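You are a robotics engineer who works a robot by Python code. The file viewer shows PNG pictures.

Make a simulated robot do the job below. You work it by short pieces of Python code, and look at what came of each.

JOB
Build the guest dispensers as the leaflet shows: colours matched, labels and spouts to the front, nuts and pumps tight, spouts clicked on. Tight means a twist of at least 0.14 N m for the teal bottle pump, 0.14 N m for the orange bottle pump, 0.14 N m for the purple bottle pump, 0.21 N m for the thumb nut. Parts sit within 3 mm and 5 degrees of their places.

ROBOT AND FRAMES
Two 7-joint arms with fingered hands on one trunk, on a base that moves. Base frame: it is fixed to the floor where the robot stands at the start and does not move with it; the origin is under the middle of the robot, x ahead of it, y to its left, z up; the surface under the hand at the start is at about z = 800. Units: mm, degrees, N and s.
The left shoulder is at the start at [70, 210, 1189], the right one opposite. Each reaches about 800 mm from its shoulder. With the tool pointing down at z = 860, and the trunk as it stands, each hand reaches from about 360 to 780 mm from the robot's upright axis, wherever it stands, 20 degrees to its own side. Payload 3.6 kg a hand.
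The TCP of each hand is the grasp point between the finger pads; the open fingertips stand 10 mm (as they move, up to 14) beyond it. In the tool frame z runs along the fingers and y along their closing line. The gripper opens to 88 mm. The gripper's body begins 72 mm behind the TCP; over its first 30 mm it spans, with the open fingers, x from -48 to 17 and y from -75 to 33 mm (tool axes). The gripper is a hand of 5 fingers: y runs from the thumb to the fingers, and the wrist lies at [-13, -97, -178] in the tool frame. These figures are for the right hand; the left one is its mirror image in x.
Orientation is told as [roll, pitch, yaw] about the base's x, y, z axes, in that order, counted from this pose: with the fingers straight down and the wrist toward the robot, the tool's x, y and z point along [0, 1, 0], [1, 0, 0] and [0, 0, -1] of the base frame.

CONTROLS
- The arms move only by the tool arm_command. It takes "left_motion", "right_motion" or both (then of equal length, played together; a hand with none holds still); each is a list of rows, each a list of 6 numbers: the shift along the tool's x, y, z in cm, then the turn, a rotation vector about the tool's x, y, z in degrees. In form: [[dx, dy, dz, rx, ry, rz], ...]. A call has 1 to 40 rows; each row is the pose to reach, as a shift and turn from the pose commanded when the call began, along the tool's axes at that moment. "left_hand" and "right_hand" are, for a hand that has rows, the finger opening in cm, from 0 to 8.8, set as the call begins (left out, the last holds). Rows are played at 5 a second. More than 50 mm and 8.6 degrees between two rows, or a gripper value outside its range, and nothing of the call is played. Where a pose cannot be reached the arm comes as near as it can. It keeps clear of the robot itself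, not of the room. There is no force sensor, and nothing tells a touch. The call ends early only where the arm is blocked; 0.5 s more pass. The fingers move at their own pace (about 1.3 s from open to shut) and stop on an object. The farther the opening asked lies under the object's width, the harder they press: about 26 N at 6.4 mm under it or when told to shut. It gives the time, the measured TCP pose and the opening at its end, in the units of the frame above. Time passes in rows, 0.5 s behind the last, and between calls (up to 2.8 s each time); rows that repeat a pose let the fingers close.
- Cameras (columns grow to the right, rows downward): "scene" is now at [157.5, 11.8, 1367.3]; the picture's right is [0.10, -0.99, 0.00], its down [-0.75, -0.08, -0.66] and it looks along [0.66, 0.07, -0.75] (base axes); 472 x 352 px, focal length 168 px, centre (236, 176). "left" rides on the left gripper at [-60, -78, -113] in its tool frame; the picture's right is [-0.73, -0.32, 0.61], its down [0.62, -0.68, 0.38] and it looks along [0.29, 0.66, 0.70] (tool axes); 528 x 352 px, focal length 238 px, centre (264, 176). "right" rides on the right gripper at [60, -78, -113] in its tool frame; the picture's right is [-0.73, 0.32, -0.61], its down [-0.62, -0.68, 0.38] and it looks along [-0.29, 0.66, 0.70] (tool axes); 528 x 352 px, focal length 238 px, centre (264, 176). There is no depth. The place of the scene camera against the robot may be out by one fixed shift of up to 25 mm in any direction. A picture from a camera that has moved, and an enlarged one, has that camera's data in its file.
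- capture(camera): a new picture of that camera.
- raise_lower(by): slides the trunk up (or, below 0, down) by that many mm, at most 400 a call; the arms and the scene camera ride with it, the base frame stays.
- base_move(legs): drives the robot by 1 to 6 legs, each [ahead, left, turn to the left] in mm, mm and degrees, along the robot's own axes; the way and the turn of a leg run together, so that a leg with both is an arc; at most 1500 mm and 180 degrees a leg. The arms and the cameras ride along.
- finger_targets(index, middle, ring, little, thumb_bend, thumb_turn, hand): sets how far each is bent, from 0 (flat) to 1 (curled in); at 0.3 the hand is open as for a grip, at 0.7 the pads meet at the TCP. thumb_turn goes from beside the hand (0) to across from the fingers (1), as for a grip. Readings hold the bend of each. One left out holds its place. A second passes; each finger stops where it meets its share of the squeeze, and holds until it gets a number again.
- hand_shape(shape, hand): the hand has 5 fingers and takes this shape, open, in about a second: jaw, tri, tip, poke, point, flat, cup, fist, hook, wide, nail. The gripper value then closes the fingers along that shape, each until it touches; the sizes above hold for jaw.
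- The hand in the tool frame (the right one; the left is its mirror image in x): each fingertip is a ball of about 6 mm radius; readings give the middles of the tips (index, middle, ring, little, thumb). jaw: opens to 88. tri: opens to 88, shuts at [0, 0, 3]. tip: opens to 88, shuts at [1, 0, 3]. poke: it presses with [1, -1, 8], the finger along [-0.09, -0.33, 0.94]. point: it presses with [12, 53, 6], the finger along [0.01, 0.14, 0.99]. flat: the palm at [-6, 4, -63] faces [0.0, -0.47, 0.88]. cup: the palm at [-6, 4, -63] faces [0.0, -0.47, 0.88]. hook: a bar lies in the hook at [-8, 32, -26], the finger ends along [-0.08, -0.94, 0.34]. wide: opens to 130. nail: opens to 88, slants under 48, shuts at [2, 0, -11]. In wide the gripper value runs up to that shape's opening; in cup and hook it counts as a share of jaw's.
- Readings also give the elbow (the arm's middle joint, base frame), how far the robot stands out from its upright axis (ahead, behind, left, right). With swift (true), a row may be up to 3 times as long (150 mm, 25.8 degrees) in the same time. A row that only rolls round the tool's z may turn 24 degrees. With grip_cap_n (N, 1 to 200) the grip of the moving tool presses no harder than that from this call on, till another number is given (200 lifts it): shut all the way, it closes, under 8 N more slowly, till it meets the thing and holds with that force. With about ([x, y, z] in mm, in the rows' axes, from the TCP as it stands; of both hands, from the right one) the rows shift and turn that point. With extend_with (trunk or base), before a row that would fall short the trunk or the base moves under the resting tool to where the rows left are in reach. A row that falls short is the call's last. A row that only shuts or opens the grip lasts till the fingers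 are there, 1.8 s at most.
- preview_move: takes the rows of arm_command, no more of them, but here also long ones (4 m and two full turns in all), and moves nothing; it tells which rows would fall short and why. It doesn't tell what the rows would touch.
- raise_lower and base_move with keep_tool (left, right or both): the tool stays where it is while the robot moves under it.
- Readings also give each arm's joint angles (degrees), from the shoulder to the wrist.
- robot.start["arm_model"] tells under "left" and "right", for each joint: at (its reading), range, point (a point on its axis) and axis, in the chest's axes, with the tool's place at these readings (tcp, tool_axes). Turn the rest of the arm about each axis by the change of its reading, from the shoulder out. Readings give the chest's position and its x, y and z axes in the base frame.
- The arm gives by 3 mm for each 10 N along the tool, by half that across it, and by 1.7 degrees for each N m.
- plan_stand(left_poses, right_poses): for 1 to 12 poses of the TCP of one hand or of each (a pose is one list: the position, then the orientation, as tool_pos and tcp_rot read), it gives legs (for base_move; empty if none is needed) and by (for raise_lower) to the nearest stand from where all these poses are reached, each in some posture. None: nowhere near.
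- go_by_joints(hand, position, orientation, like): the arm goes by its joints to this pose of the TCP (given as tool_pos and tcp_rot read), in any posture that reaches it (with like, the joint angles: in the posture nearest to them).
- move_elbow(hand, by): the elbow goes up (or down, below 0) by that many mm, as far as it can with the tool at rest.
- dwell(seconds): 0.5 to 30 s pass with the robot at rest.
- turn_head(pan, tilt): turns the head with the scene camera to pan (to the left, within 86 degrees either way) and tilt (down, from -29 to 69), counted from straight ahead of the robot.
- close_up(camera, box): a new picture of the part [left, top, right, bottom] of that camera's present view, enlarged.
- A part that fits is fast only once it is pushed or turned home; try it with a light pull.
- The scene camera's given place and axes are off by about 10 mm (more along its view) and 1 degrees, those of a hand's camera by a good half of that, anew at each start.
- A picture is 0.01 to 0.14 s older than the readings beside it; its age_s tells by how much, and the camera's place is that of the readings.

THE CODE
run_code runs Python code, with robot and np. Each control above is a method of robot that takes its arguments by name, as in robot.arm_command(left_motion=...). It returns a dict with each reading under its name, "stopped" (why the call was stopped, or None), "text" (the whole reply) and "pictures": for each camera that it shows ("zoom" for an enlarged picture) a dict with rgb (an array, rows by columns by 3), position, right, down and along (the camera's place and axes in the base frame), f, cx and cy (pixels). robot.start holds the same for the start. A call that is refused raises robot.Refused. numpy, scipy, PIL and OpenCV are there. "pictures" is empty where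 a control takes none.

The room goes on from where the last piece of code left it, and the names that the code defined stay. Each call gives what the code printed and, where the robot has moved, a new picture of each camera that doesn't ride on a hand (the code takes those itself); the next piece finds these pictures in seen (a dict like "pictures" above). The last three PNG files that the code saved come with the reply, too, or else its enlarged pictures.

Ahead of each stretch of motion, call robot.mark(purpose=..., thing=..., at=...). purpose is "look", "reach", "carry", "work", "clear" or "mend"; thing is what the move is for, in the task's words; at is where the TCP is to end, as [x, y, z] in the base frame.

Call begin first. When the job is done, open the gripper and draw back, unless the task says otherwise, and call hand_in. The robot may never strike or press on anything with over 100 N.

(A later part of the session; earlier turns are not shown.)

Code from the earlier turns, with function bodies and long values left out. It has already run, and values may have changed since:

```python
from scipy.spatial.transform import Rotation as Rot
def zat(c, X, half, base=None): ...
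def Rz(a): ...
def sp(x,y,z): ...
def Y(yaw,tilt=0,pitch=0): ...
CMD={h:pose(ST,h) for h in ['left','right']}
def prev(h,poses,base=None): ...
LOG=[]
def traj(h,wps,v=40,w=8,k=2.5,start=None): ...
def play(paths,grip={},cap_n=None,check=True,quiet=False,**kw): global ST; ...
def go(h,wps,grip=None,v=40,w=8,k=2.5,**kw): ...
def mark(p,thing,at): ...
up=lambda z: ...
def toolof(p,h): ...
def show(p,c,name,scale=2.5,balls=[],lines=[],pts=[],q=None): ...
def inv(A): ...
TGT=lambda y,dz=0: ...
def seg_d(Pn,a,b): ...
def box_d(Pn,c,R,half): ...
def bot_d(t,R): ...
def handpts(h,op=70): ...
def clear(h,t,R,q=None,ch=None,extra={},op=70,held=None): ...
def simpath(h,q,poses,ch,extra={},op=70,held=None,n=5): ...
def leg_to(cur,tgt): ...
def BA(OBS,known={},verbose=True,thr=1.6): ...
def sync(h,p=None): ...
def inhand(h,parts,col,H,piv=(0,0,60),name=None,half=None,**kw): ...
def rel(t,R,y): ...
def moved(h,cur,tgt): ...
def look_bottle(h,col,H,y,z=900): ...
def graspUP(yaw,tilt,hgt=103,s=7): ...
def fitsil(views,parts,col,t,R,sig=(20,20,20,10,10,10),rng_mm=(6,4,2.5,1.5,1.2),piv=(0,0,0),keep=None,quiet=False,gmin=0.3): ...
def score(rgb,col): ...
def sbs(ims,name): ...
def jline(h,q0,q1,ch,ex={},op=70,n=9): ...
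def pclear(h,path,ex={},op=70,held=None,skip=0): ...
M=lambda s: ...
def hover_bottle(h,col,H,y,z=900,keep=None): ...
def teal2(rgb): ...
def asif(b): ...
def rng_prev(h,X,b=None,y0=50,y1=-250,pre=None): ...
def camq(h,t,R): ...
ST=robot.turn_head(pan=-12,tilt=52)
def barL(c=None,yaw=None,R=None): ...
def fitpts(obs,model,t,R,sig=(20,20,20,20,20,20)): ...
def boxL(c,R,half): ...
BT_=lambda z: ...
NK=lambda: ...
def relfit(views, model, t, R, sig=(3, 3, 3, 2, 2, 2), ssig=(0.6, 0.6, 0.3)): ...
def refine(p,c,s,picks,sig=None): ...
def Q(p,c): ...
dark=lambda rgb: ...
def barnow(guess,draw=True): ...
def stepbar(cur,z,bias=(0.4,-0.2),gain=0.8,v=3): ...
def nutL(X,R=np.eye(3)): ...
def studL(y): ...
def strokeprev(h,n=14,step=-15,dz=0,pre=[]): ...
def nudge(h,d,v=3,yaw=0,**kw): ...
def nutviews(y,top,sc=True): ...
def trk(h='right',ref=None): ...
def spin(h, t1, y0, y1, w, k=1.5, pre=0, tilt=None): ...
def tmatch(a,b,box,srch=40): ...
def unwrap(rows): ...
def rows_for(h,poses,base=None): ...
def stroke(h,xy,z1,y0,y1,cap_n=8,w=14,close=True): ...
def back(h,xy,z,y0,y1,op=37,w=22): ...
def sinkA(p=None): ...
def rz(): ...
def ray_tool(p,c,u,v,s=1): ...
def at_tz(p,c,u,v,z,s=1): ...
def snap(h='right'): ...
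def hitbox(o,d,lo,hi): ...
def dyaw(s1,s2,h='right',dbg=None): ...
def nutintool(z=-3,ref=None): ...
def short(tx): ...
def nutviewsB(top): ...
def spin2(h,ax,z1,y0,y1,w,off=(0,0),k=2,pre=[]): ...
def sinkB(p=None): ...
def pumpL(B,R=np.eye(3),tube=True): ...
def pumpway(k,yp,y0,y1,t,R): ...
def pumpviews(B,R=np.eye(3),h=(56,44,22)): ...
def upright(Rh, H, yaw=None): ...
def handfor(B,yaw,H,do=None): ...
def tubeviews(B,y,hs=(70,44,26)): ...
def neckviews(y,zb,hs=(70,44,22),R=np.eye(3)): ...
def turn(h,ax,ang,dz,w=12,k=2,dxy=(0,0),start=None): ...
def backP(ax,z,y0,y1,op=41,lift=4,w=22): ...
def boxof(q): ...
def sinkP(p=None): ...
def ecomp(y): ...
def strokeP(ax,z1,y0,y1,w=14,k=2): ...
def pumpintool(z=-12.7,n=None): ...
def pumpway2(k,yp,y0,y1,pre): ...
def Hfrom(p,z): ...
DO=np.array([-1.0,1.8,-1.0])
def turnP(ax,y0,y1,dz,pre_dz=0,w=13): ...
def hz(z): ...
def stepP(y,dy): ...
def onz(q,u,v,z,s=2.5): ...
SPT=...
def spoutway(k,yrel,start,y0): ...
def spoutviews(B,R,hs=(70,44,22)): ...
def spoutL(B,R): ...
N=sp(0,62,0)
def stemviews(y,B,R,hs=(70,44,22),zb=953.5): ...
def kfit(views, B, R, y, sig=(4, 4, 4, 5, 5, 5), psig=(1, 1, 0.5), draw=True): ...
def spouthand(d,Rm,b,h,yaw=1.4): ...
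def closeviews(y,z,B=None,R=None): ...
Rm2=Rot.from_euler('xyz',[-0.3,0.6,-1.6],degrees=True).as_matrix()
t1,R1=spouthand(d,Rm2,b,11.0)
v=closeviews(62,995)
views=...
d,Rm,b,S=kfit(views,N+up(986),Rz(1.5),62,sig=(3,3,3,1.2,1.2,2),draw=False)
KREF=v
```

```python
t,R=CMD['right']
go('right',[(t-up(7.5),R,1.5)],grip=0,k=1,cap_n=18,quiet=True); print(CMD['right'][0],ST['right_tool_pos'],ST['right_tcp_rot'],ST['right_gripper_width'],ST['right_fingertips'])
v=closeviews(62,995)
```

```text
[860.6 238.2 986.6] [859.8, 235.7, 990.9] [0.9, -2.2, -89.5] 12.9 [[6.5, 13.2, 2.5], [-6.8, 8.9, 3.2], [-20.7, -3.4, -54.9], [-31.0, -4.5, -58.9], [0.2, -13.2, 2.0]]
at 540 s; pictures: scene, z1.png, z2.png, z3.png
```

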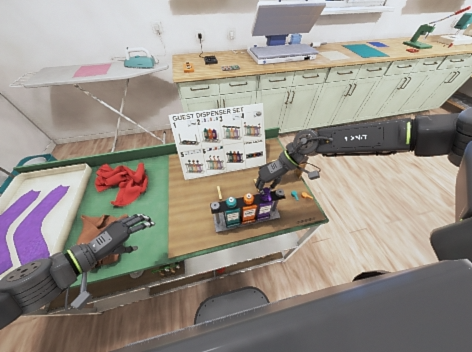

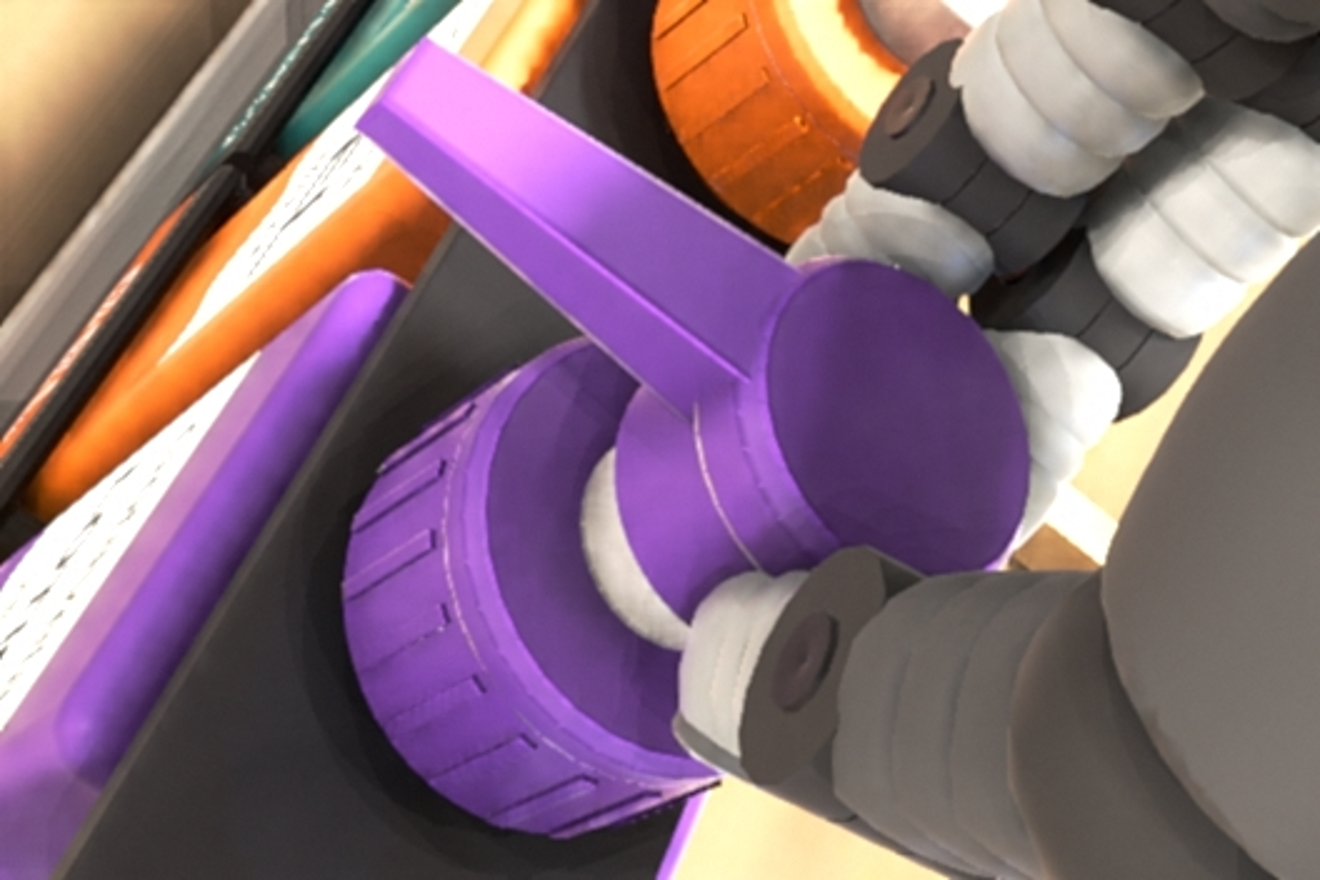

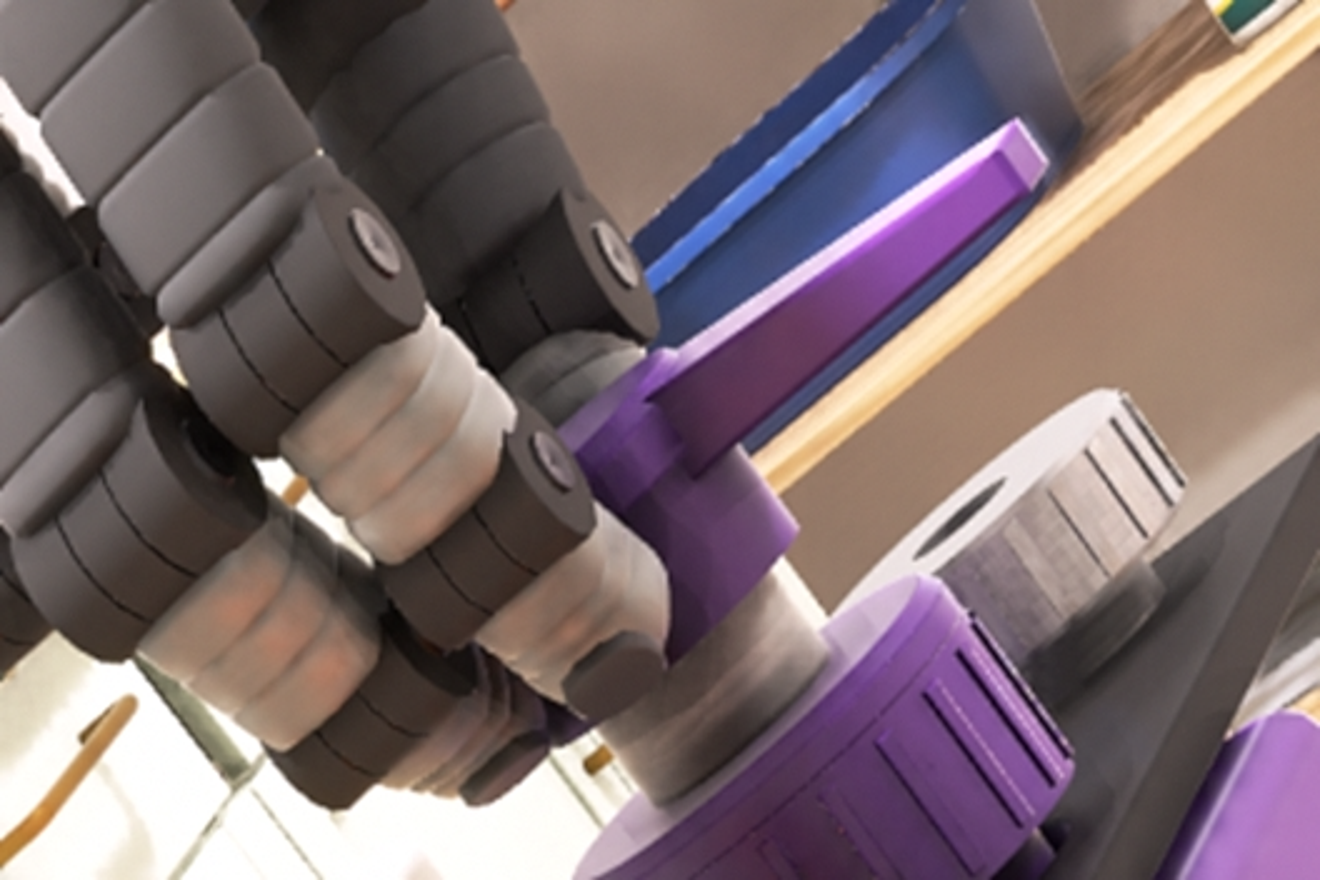

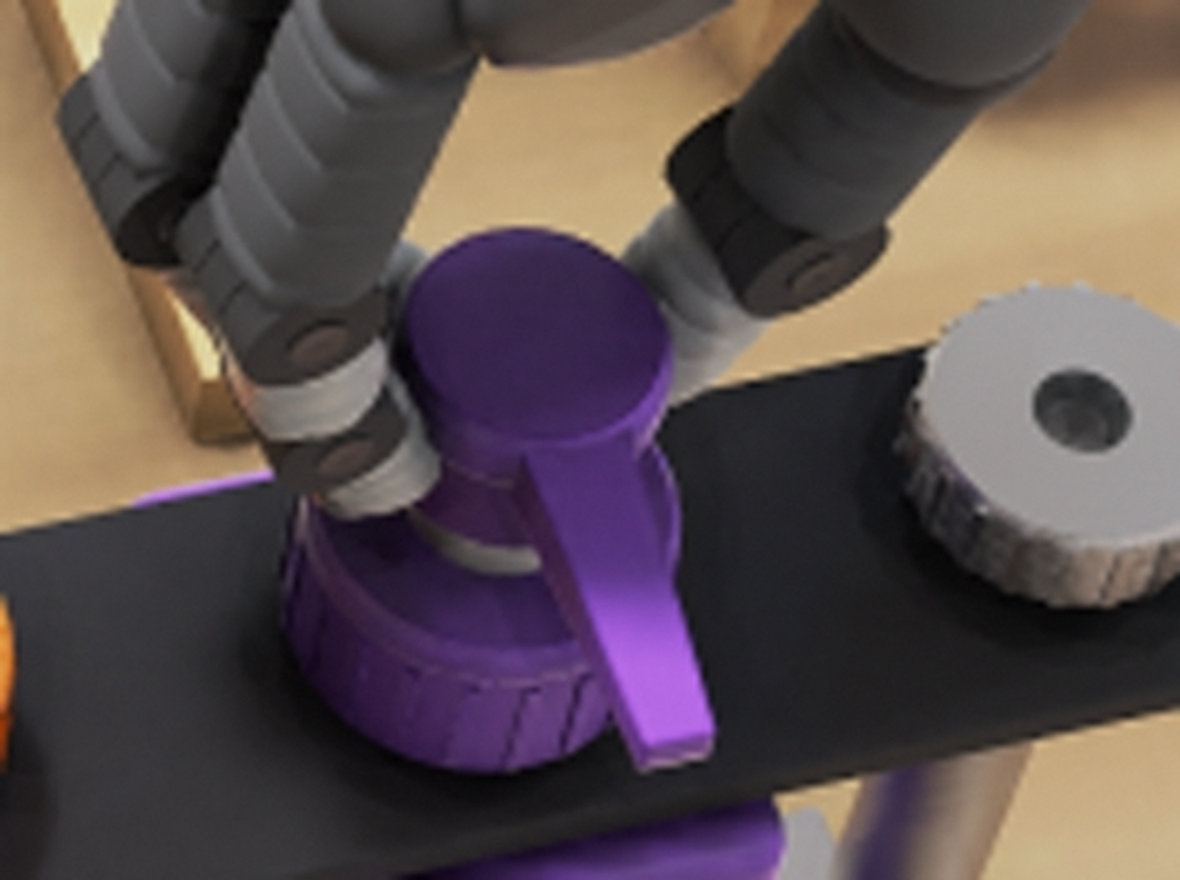

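```python
V1=v; t,R=CMD['right']
go('right',[(t-up(4),R,1.5)],k=1,quiet=True); print(CMD['right'][0],ST['right_tool_pos'],ST['right_tcp_rot'],ST['right_gripper_width'],ST['right_fingertips'])
v=closeviews(62,995)
def kmove(a,b,tp=(690,380,830,560),tr=(860,560,1090,800)):
    d1,s1=tmatch(a,b,tp,srch=20); d0,s0=tmatch(a,b,tr,srch=12); e=d1-d0
    print('spout down %.2f mm, side %.2f; pump moved'%(e@[.62,.78]/14.8,e@[.78,-.62]/14.8),(d0/14.8).round(2).tolist(),'%.2f %.2f'%(s1,s0))
kmove(V1[1],v[1])
```

```text
[860.6 238.2 982.6] [862.2, 234.4, 987.9] [0.9, -2.2, -89.6] 12.9 [[6.1, 15.0, 3.1], [-8.1, 8.9, 2.9], [-20.7, -3.4, -54.9], [-31.0, -4.5, -58.9], [-0.9, -12.4, 1.7]]
spout down 0.02 mm, side -0.02; pump moved [1.04, 0.5] 0.99 0.99
at 542 s; pictures: scene, z1.png, z2.png, z3.png
```

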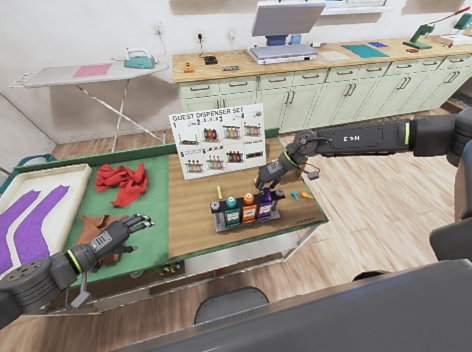

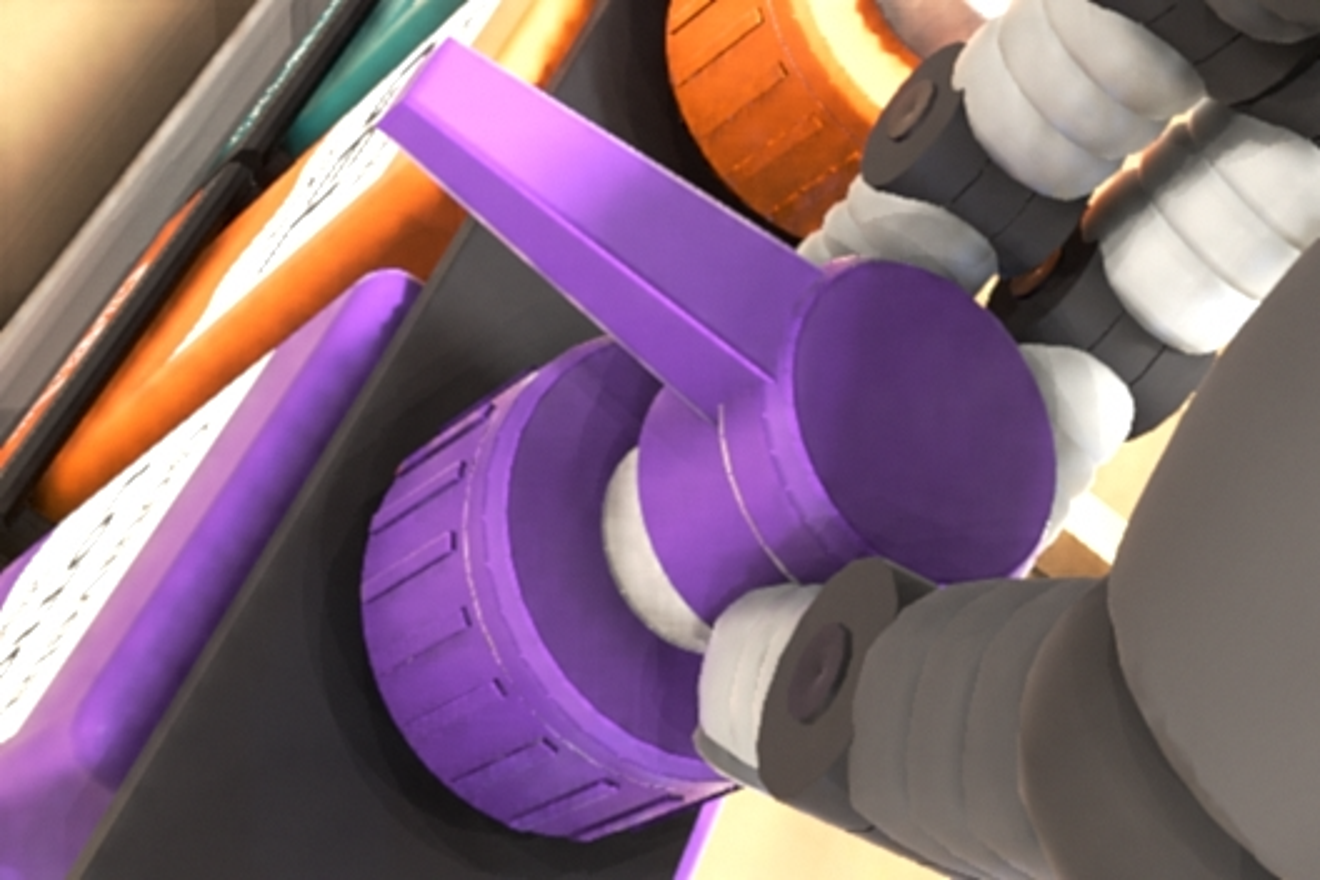

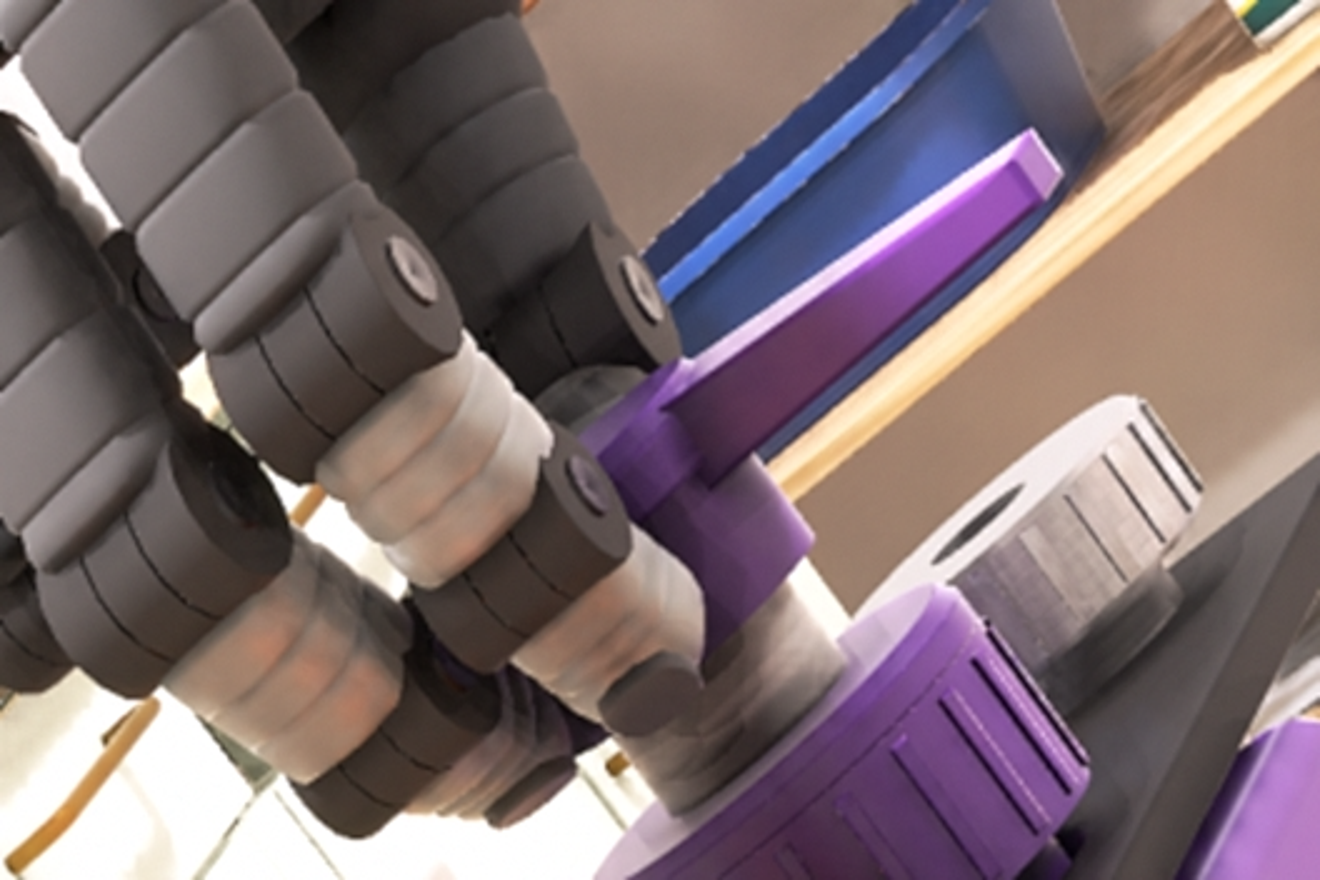

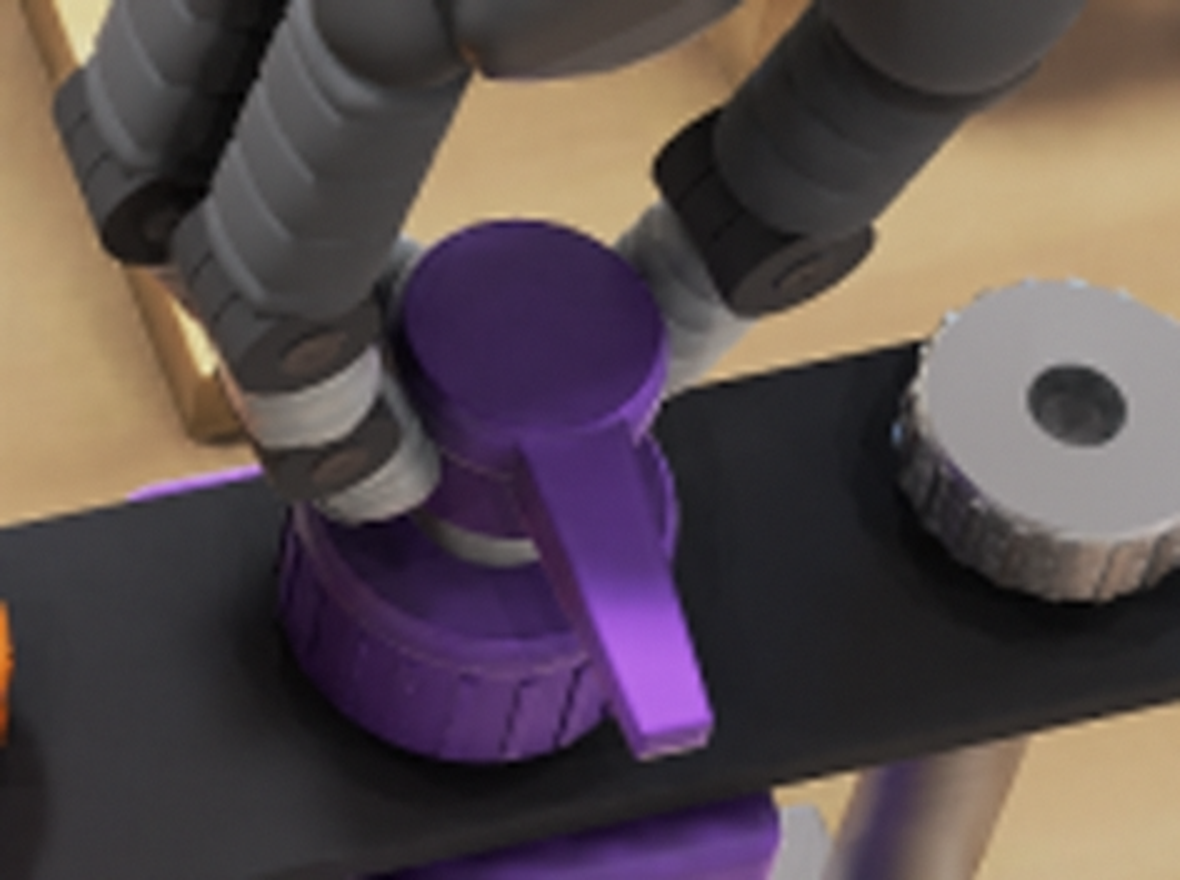

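```python
V2=v; t,R=CMD['right']
go('right',[(t+up(7.0),R,2)],grip=0,k=1,cap_n=8,quiet=True); print(CMD['right'][0],ST['right_tool_pos'],ST['right_tcp_rot'],ST['right_gripper_width'],ST['right_fingertips'])
v=closeviews(62,995); kmove(V1[1],v[1])
```

```text
[860.6 238.2 989.6] [860.8, 234.0, 990.0] [1.2, -2.1, -89.5] 14.0 [[7.3, 14.6, 3.4], [-7.5, 9.9, 2.6], [-20.7, -3.4, -54.9], [-31.0, -4.5, -58.9], [0.1, -13.6, 2.4]]
spout down 0.24 mm, side 0.21; pump moved [2.03, 0.68] 0.99 0.93
at 543 s; pictures: scene, z1.png, z2.png, z3.png
```

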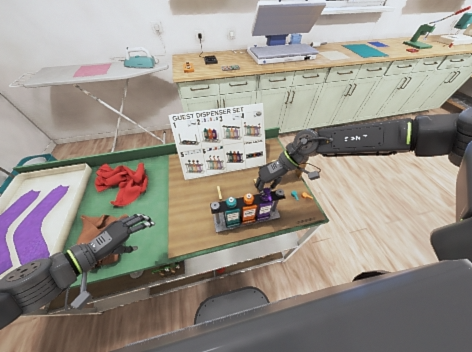

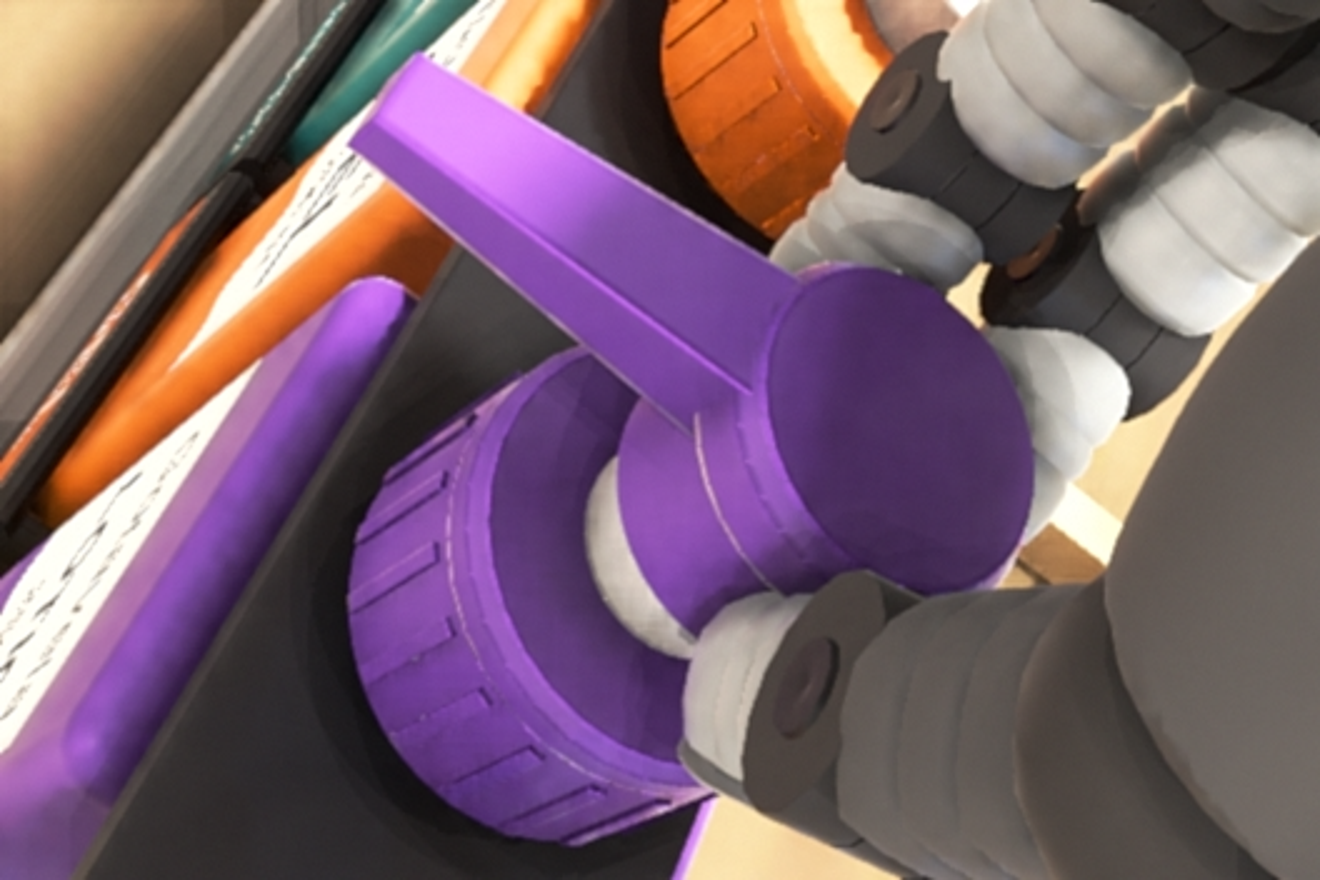

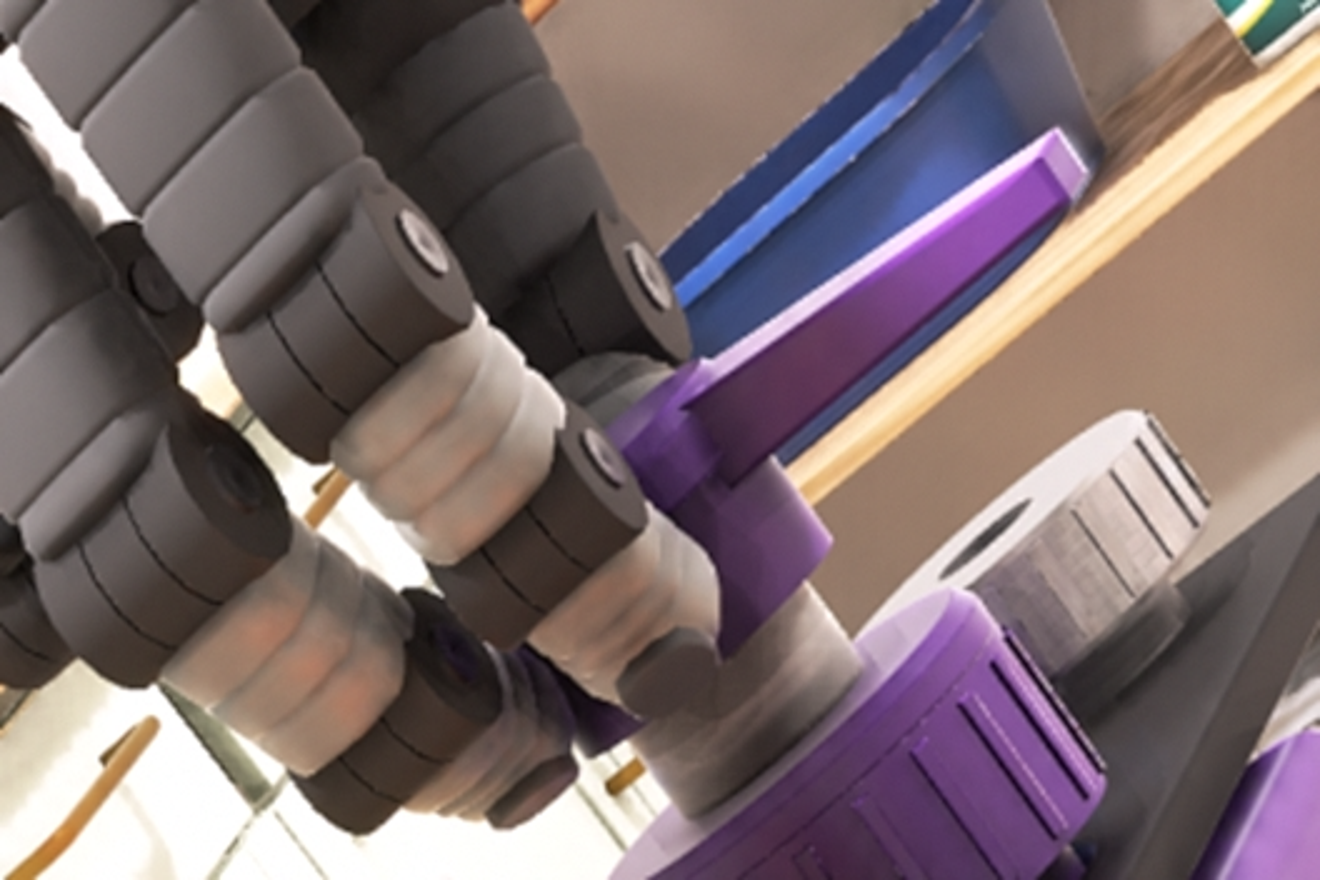

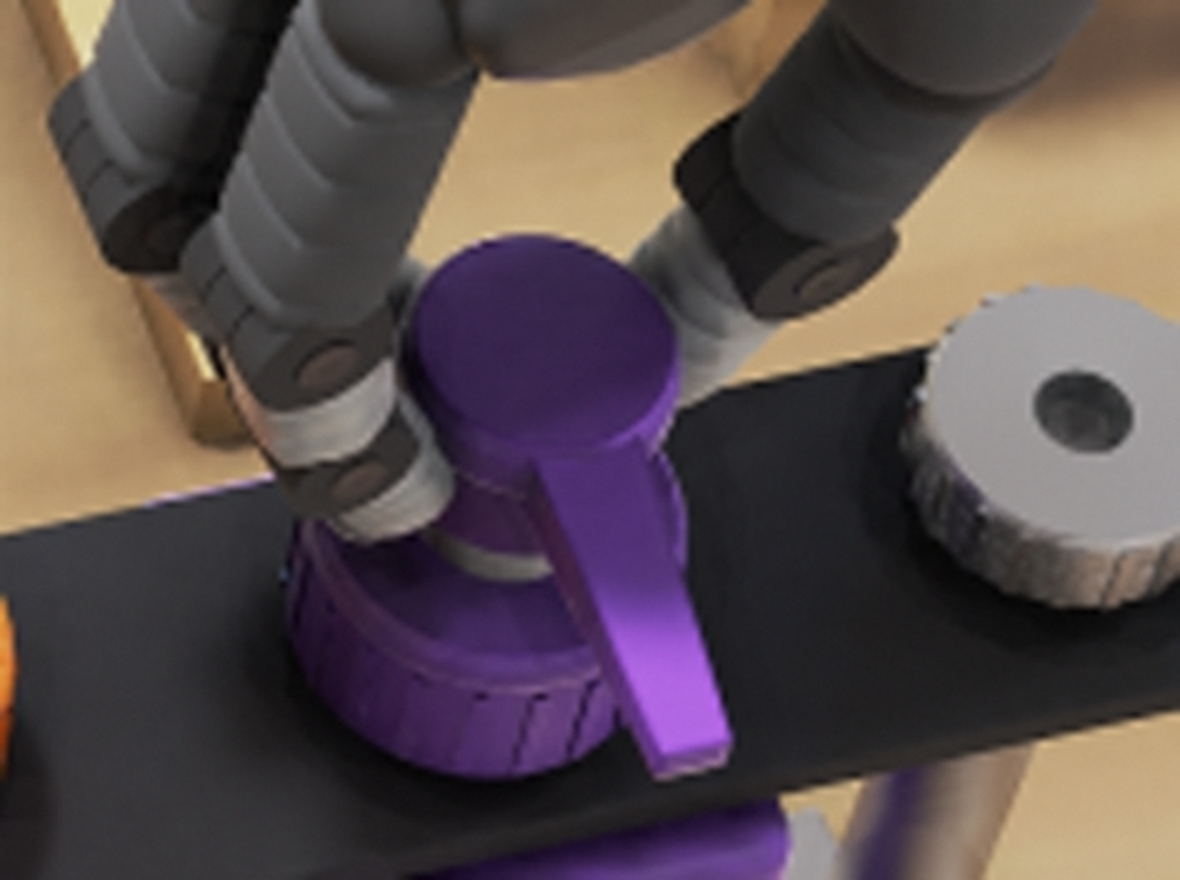

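```python
for nm,w in (('press1',V1),('press2',V2),('pull',v)):
    print(nm,w[1]['cx']-KREF[1]['cx'],w[1]['cy']-KREF[1]['cy'],w[1]['f'])
    dn,_=tmatch(KREF[1],w[1],(1000,380,1200,560),srch=20); dp,_=tmatch(KREF[1],w[1],(900,560,1090,820),srch=20); db,_=tmatch(KREF[1],w[1],(900,60,1150,330) if False else (1100,60,1280,260),srch=20)
    e=dp-dn; print('  nut',dn.round(1),'pump',dp.round(1),'back',db.round(1),'pump-nut down %.2f side %.2f'%(e@[.62,.78]/14.8,e@[.78,-.62]/14.8))
    print('  tool',toolof(w[0],'right')[0])
print(toolof(KREF[0],'right')[0])
for l in LOG[-5:]: print(l[0]['right'][0],l[1]['right_tool_pos'],l[1].get('chest_pos',''))
print([k for k in ST if 'chest' in k])
```

```text
press1 0.0 0.0 2095.4
  nut [-2.4  3.1] pump [-2.1  4.4] back [2.4 0. ] pump-nut down 0.08 side -0.04
  tool [860.3 234.  991.9]
press2 8.799999999999955 0.0 2095.4
  nut [15.3  8.3] pump [14.9 14.6] back [20.5  5.3] pump-nut down 0.31 side -0.28
  tool [859.8 234.4 989.8]
pull 8.799999999999955 8.799999999999955 2095.4
  nut [22.6 23.6] pump [32.5 19.5] back [23.  22.9] pump-nut down 0.20 side 0.70
  tool [861.4 234.1 991.8]
[861.5 234.8 997.2]
[ 861.5  237.6 1001.2] [861.6, 234.6, 1002.4] 
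[860.6 238.2 994.1] [860.6, 235.5, 995.8] 
[860.6 238.2 986.6] [859.8, 235.7, 990.9] 
[860.6 238.2 982.6] [862.2, 234.4, 987.9] 
[860.6 238.2 989.6] [860.8, 234.0, 990.0] 
['chest position', 'chest axes']
at 543 s; pictures: none, as the robot has not moved
```

```python
t,R=CMD['right']
go('right',[(t+up(2.0)+[-0.4,0,0],R,1.5)],k=1,quiet=True); print(CMD['right'][0],ST['right_tool_pos'],ST['right_tcp_rot'],ST['right_gripper_width'],ST['right_fingertips'])
v=closeviews(62,995); kmove(V1[1],v[1]); print(toolof(v[0],'right')[0])
```

```text
[860.2 238.2 991.6] [859.8, 237.9, 992.8] [1.2, -2.1, -89.5] 13.4 [[7.3, 14.6, 3.4], [-7.5, 9.9, 2.6], [-20.7, -3.4, -54.9], [-31.0, -4.5, -58.9], [0.1, -13.6, 2.4]]
spout down 0.40 mm, side 0.02; pump moved [2.03, 0.34] 0.97 0.89
[859.8 235.7 991. ]
at 544 s; pictures: scene, z1.png, z2.png, z3.png
```

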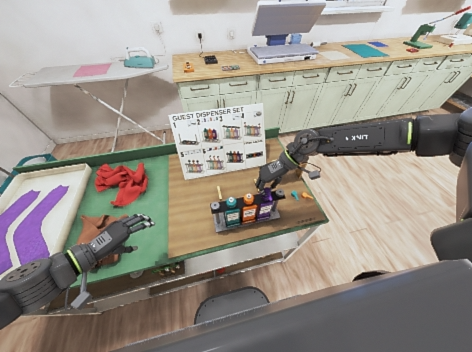

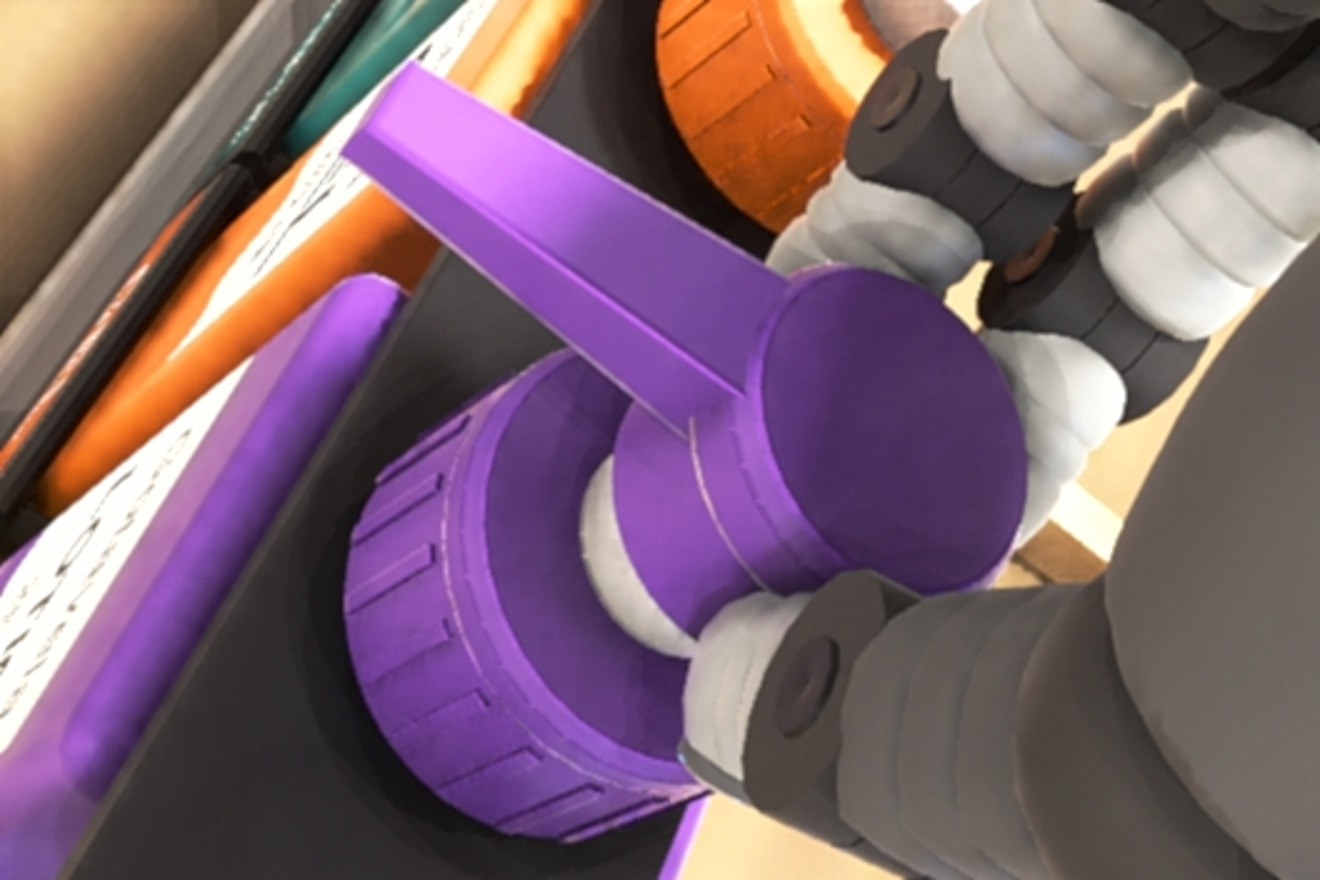

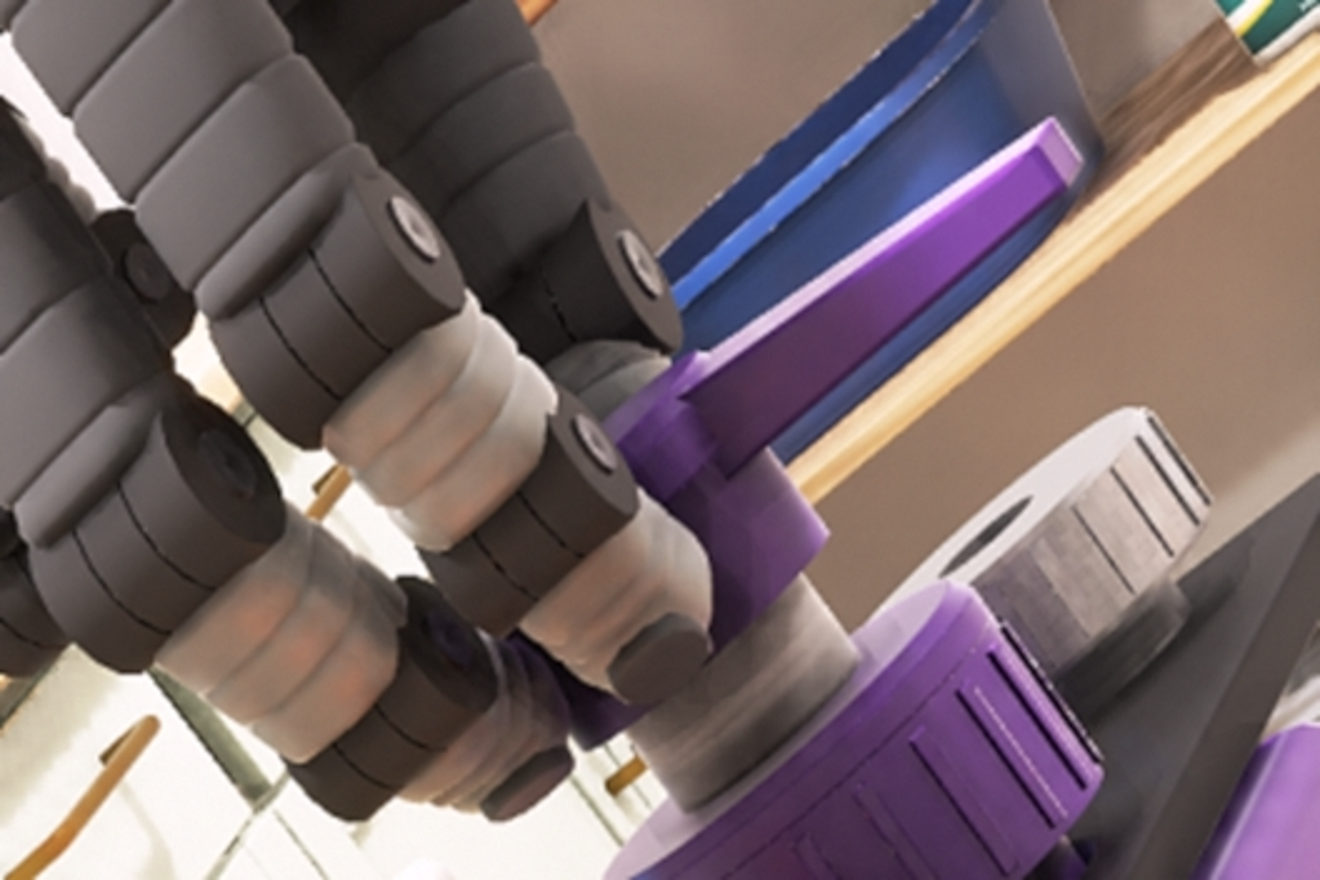

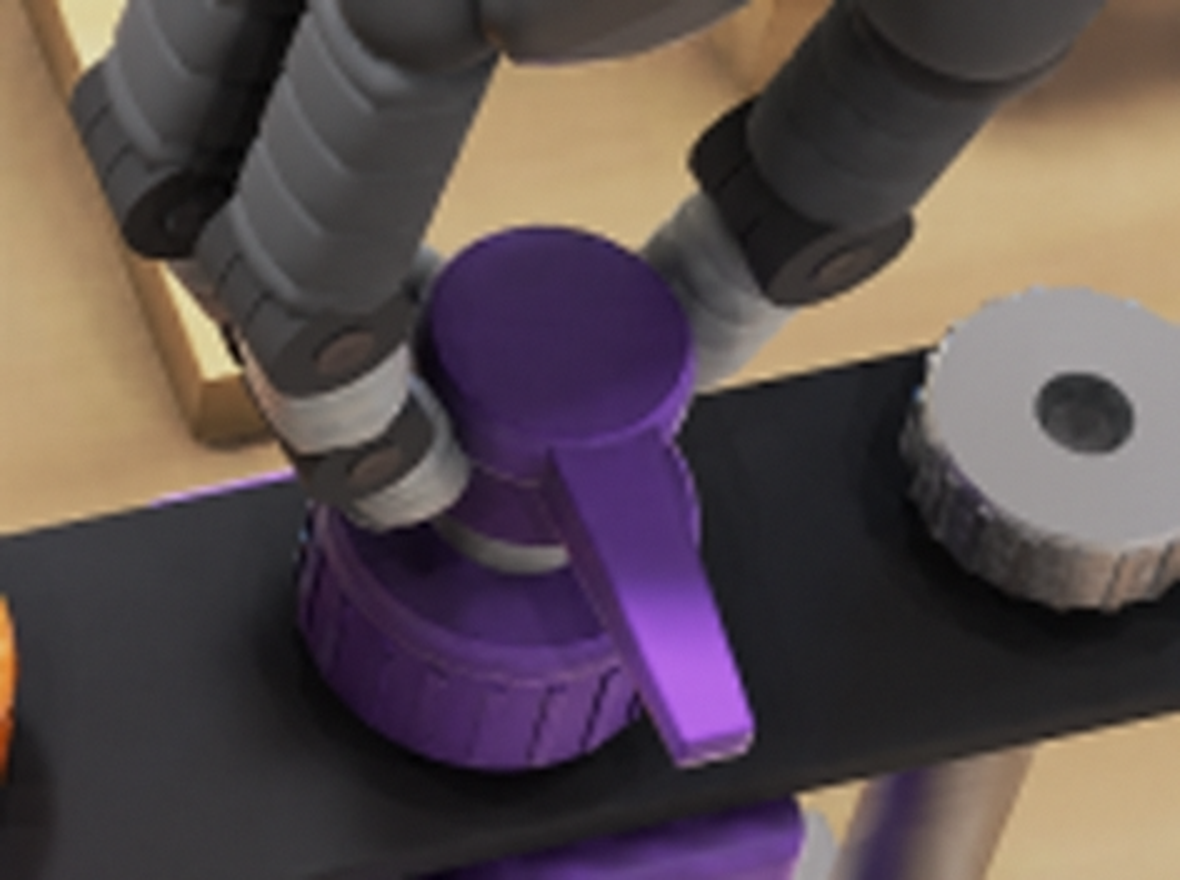

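```python
t,R=CMD['right']; c=SPT['st'][0]+[-1.2,-0.8]; G=np.r_[c,0]+DO; yp=-90.8
mark('clear','purple spout',t+up(35))
r=play({'right':[(t-up(2.4),R)]*3},{'right':42},quiet=True)
t=CMD['right'][0]
wps=[(t+up(18),R,14),(t+up(40),Y(-90),25),(np.array([825,345,1025.]),Y(yp)),(G+up(965),Y(yp)),(G+up(875),Y(yp),35),(G+up(848),Y(yp),14)]
pa=traj('right',wps,40,8,2.5); print(len(pa),short(prev('right',pa+[(G+up(824),Y(yp))])))
mark('reach','teal spout',np.r_[c,825])
r=play({'right':pa},quiet=True); print(r['stopped'],ST['right_tool_pos'],ST['right_tcp_rot'],ST['right_joint angles'])
L=spoutL(np.r_[c,811.6],Rz(-0.8)); a=zat('right',np.r_[c+[10,0],820],70); show(a,'right','z1.png',lines=L)
b=zat('left',sp(8,62,985),30); show(b,'left','z2.png')
c3=zat('scene',sp(10,62,985),16); show(c3,'scene','z3.png')
```

```text
15 ok
None [803.0, 412.7, 848.3] [0.2, 0.0, -90.7] [64.9, 49.8, -110.5, 49.2, -30.9, 59.8, 61.8]
at 549 s; pictures: scene, z1.png, z2.png, z3.png
```

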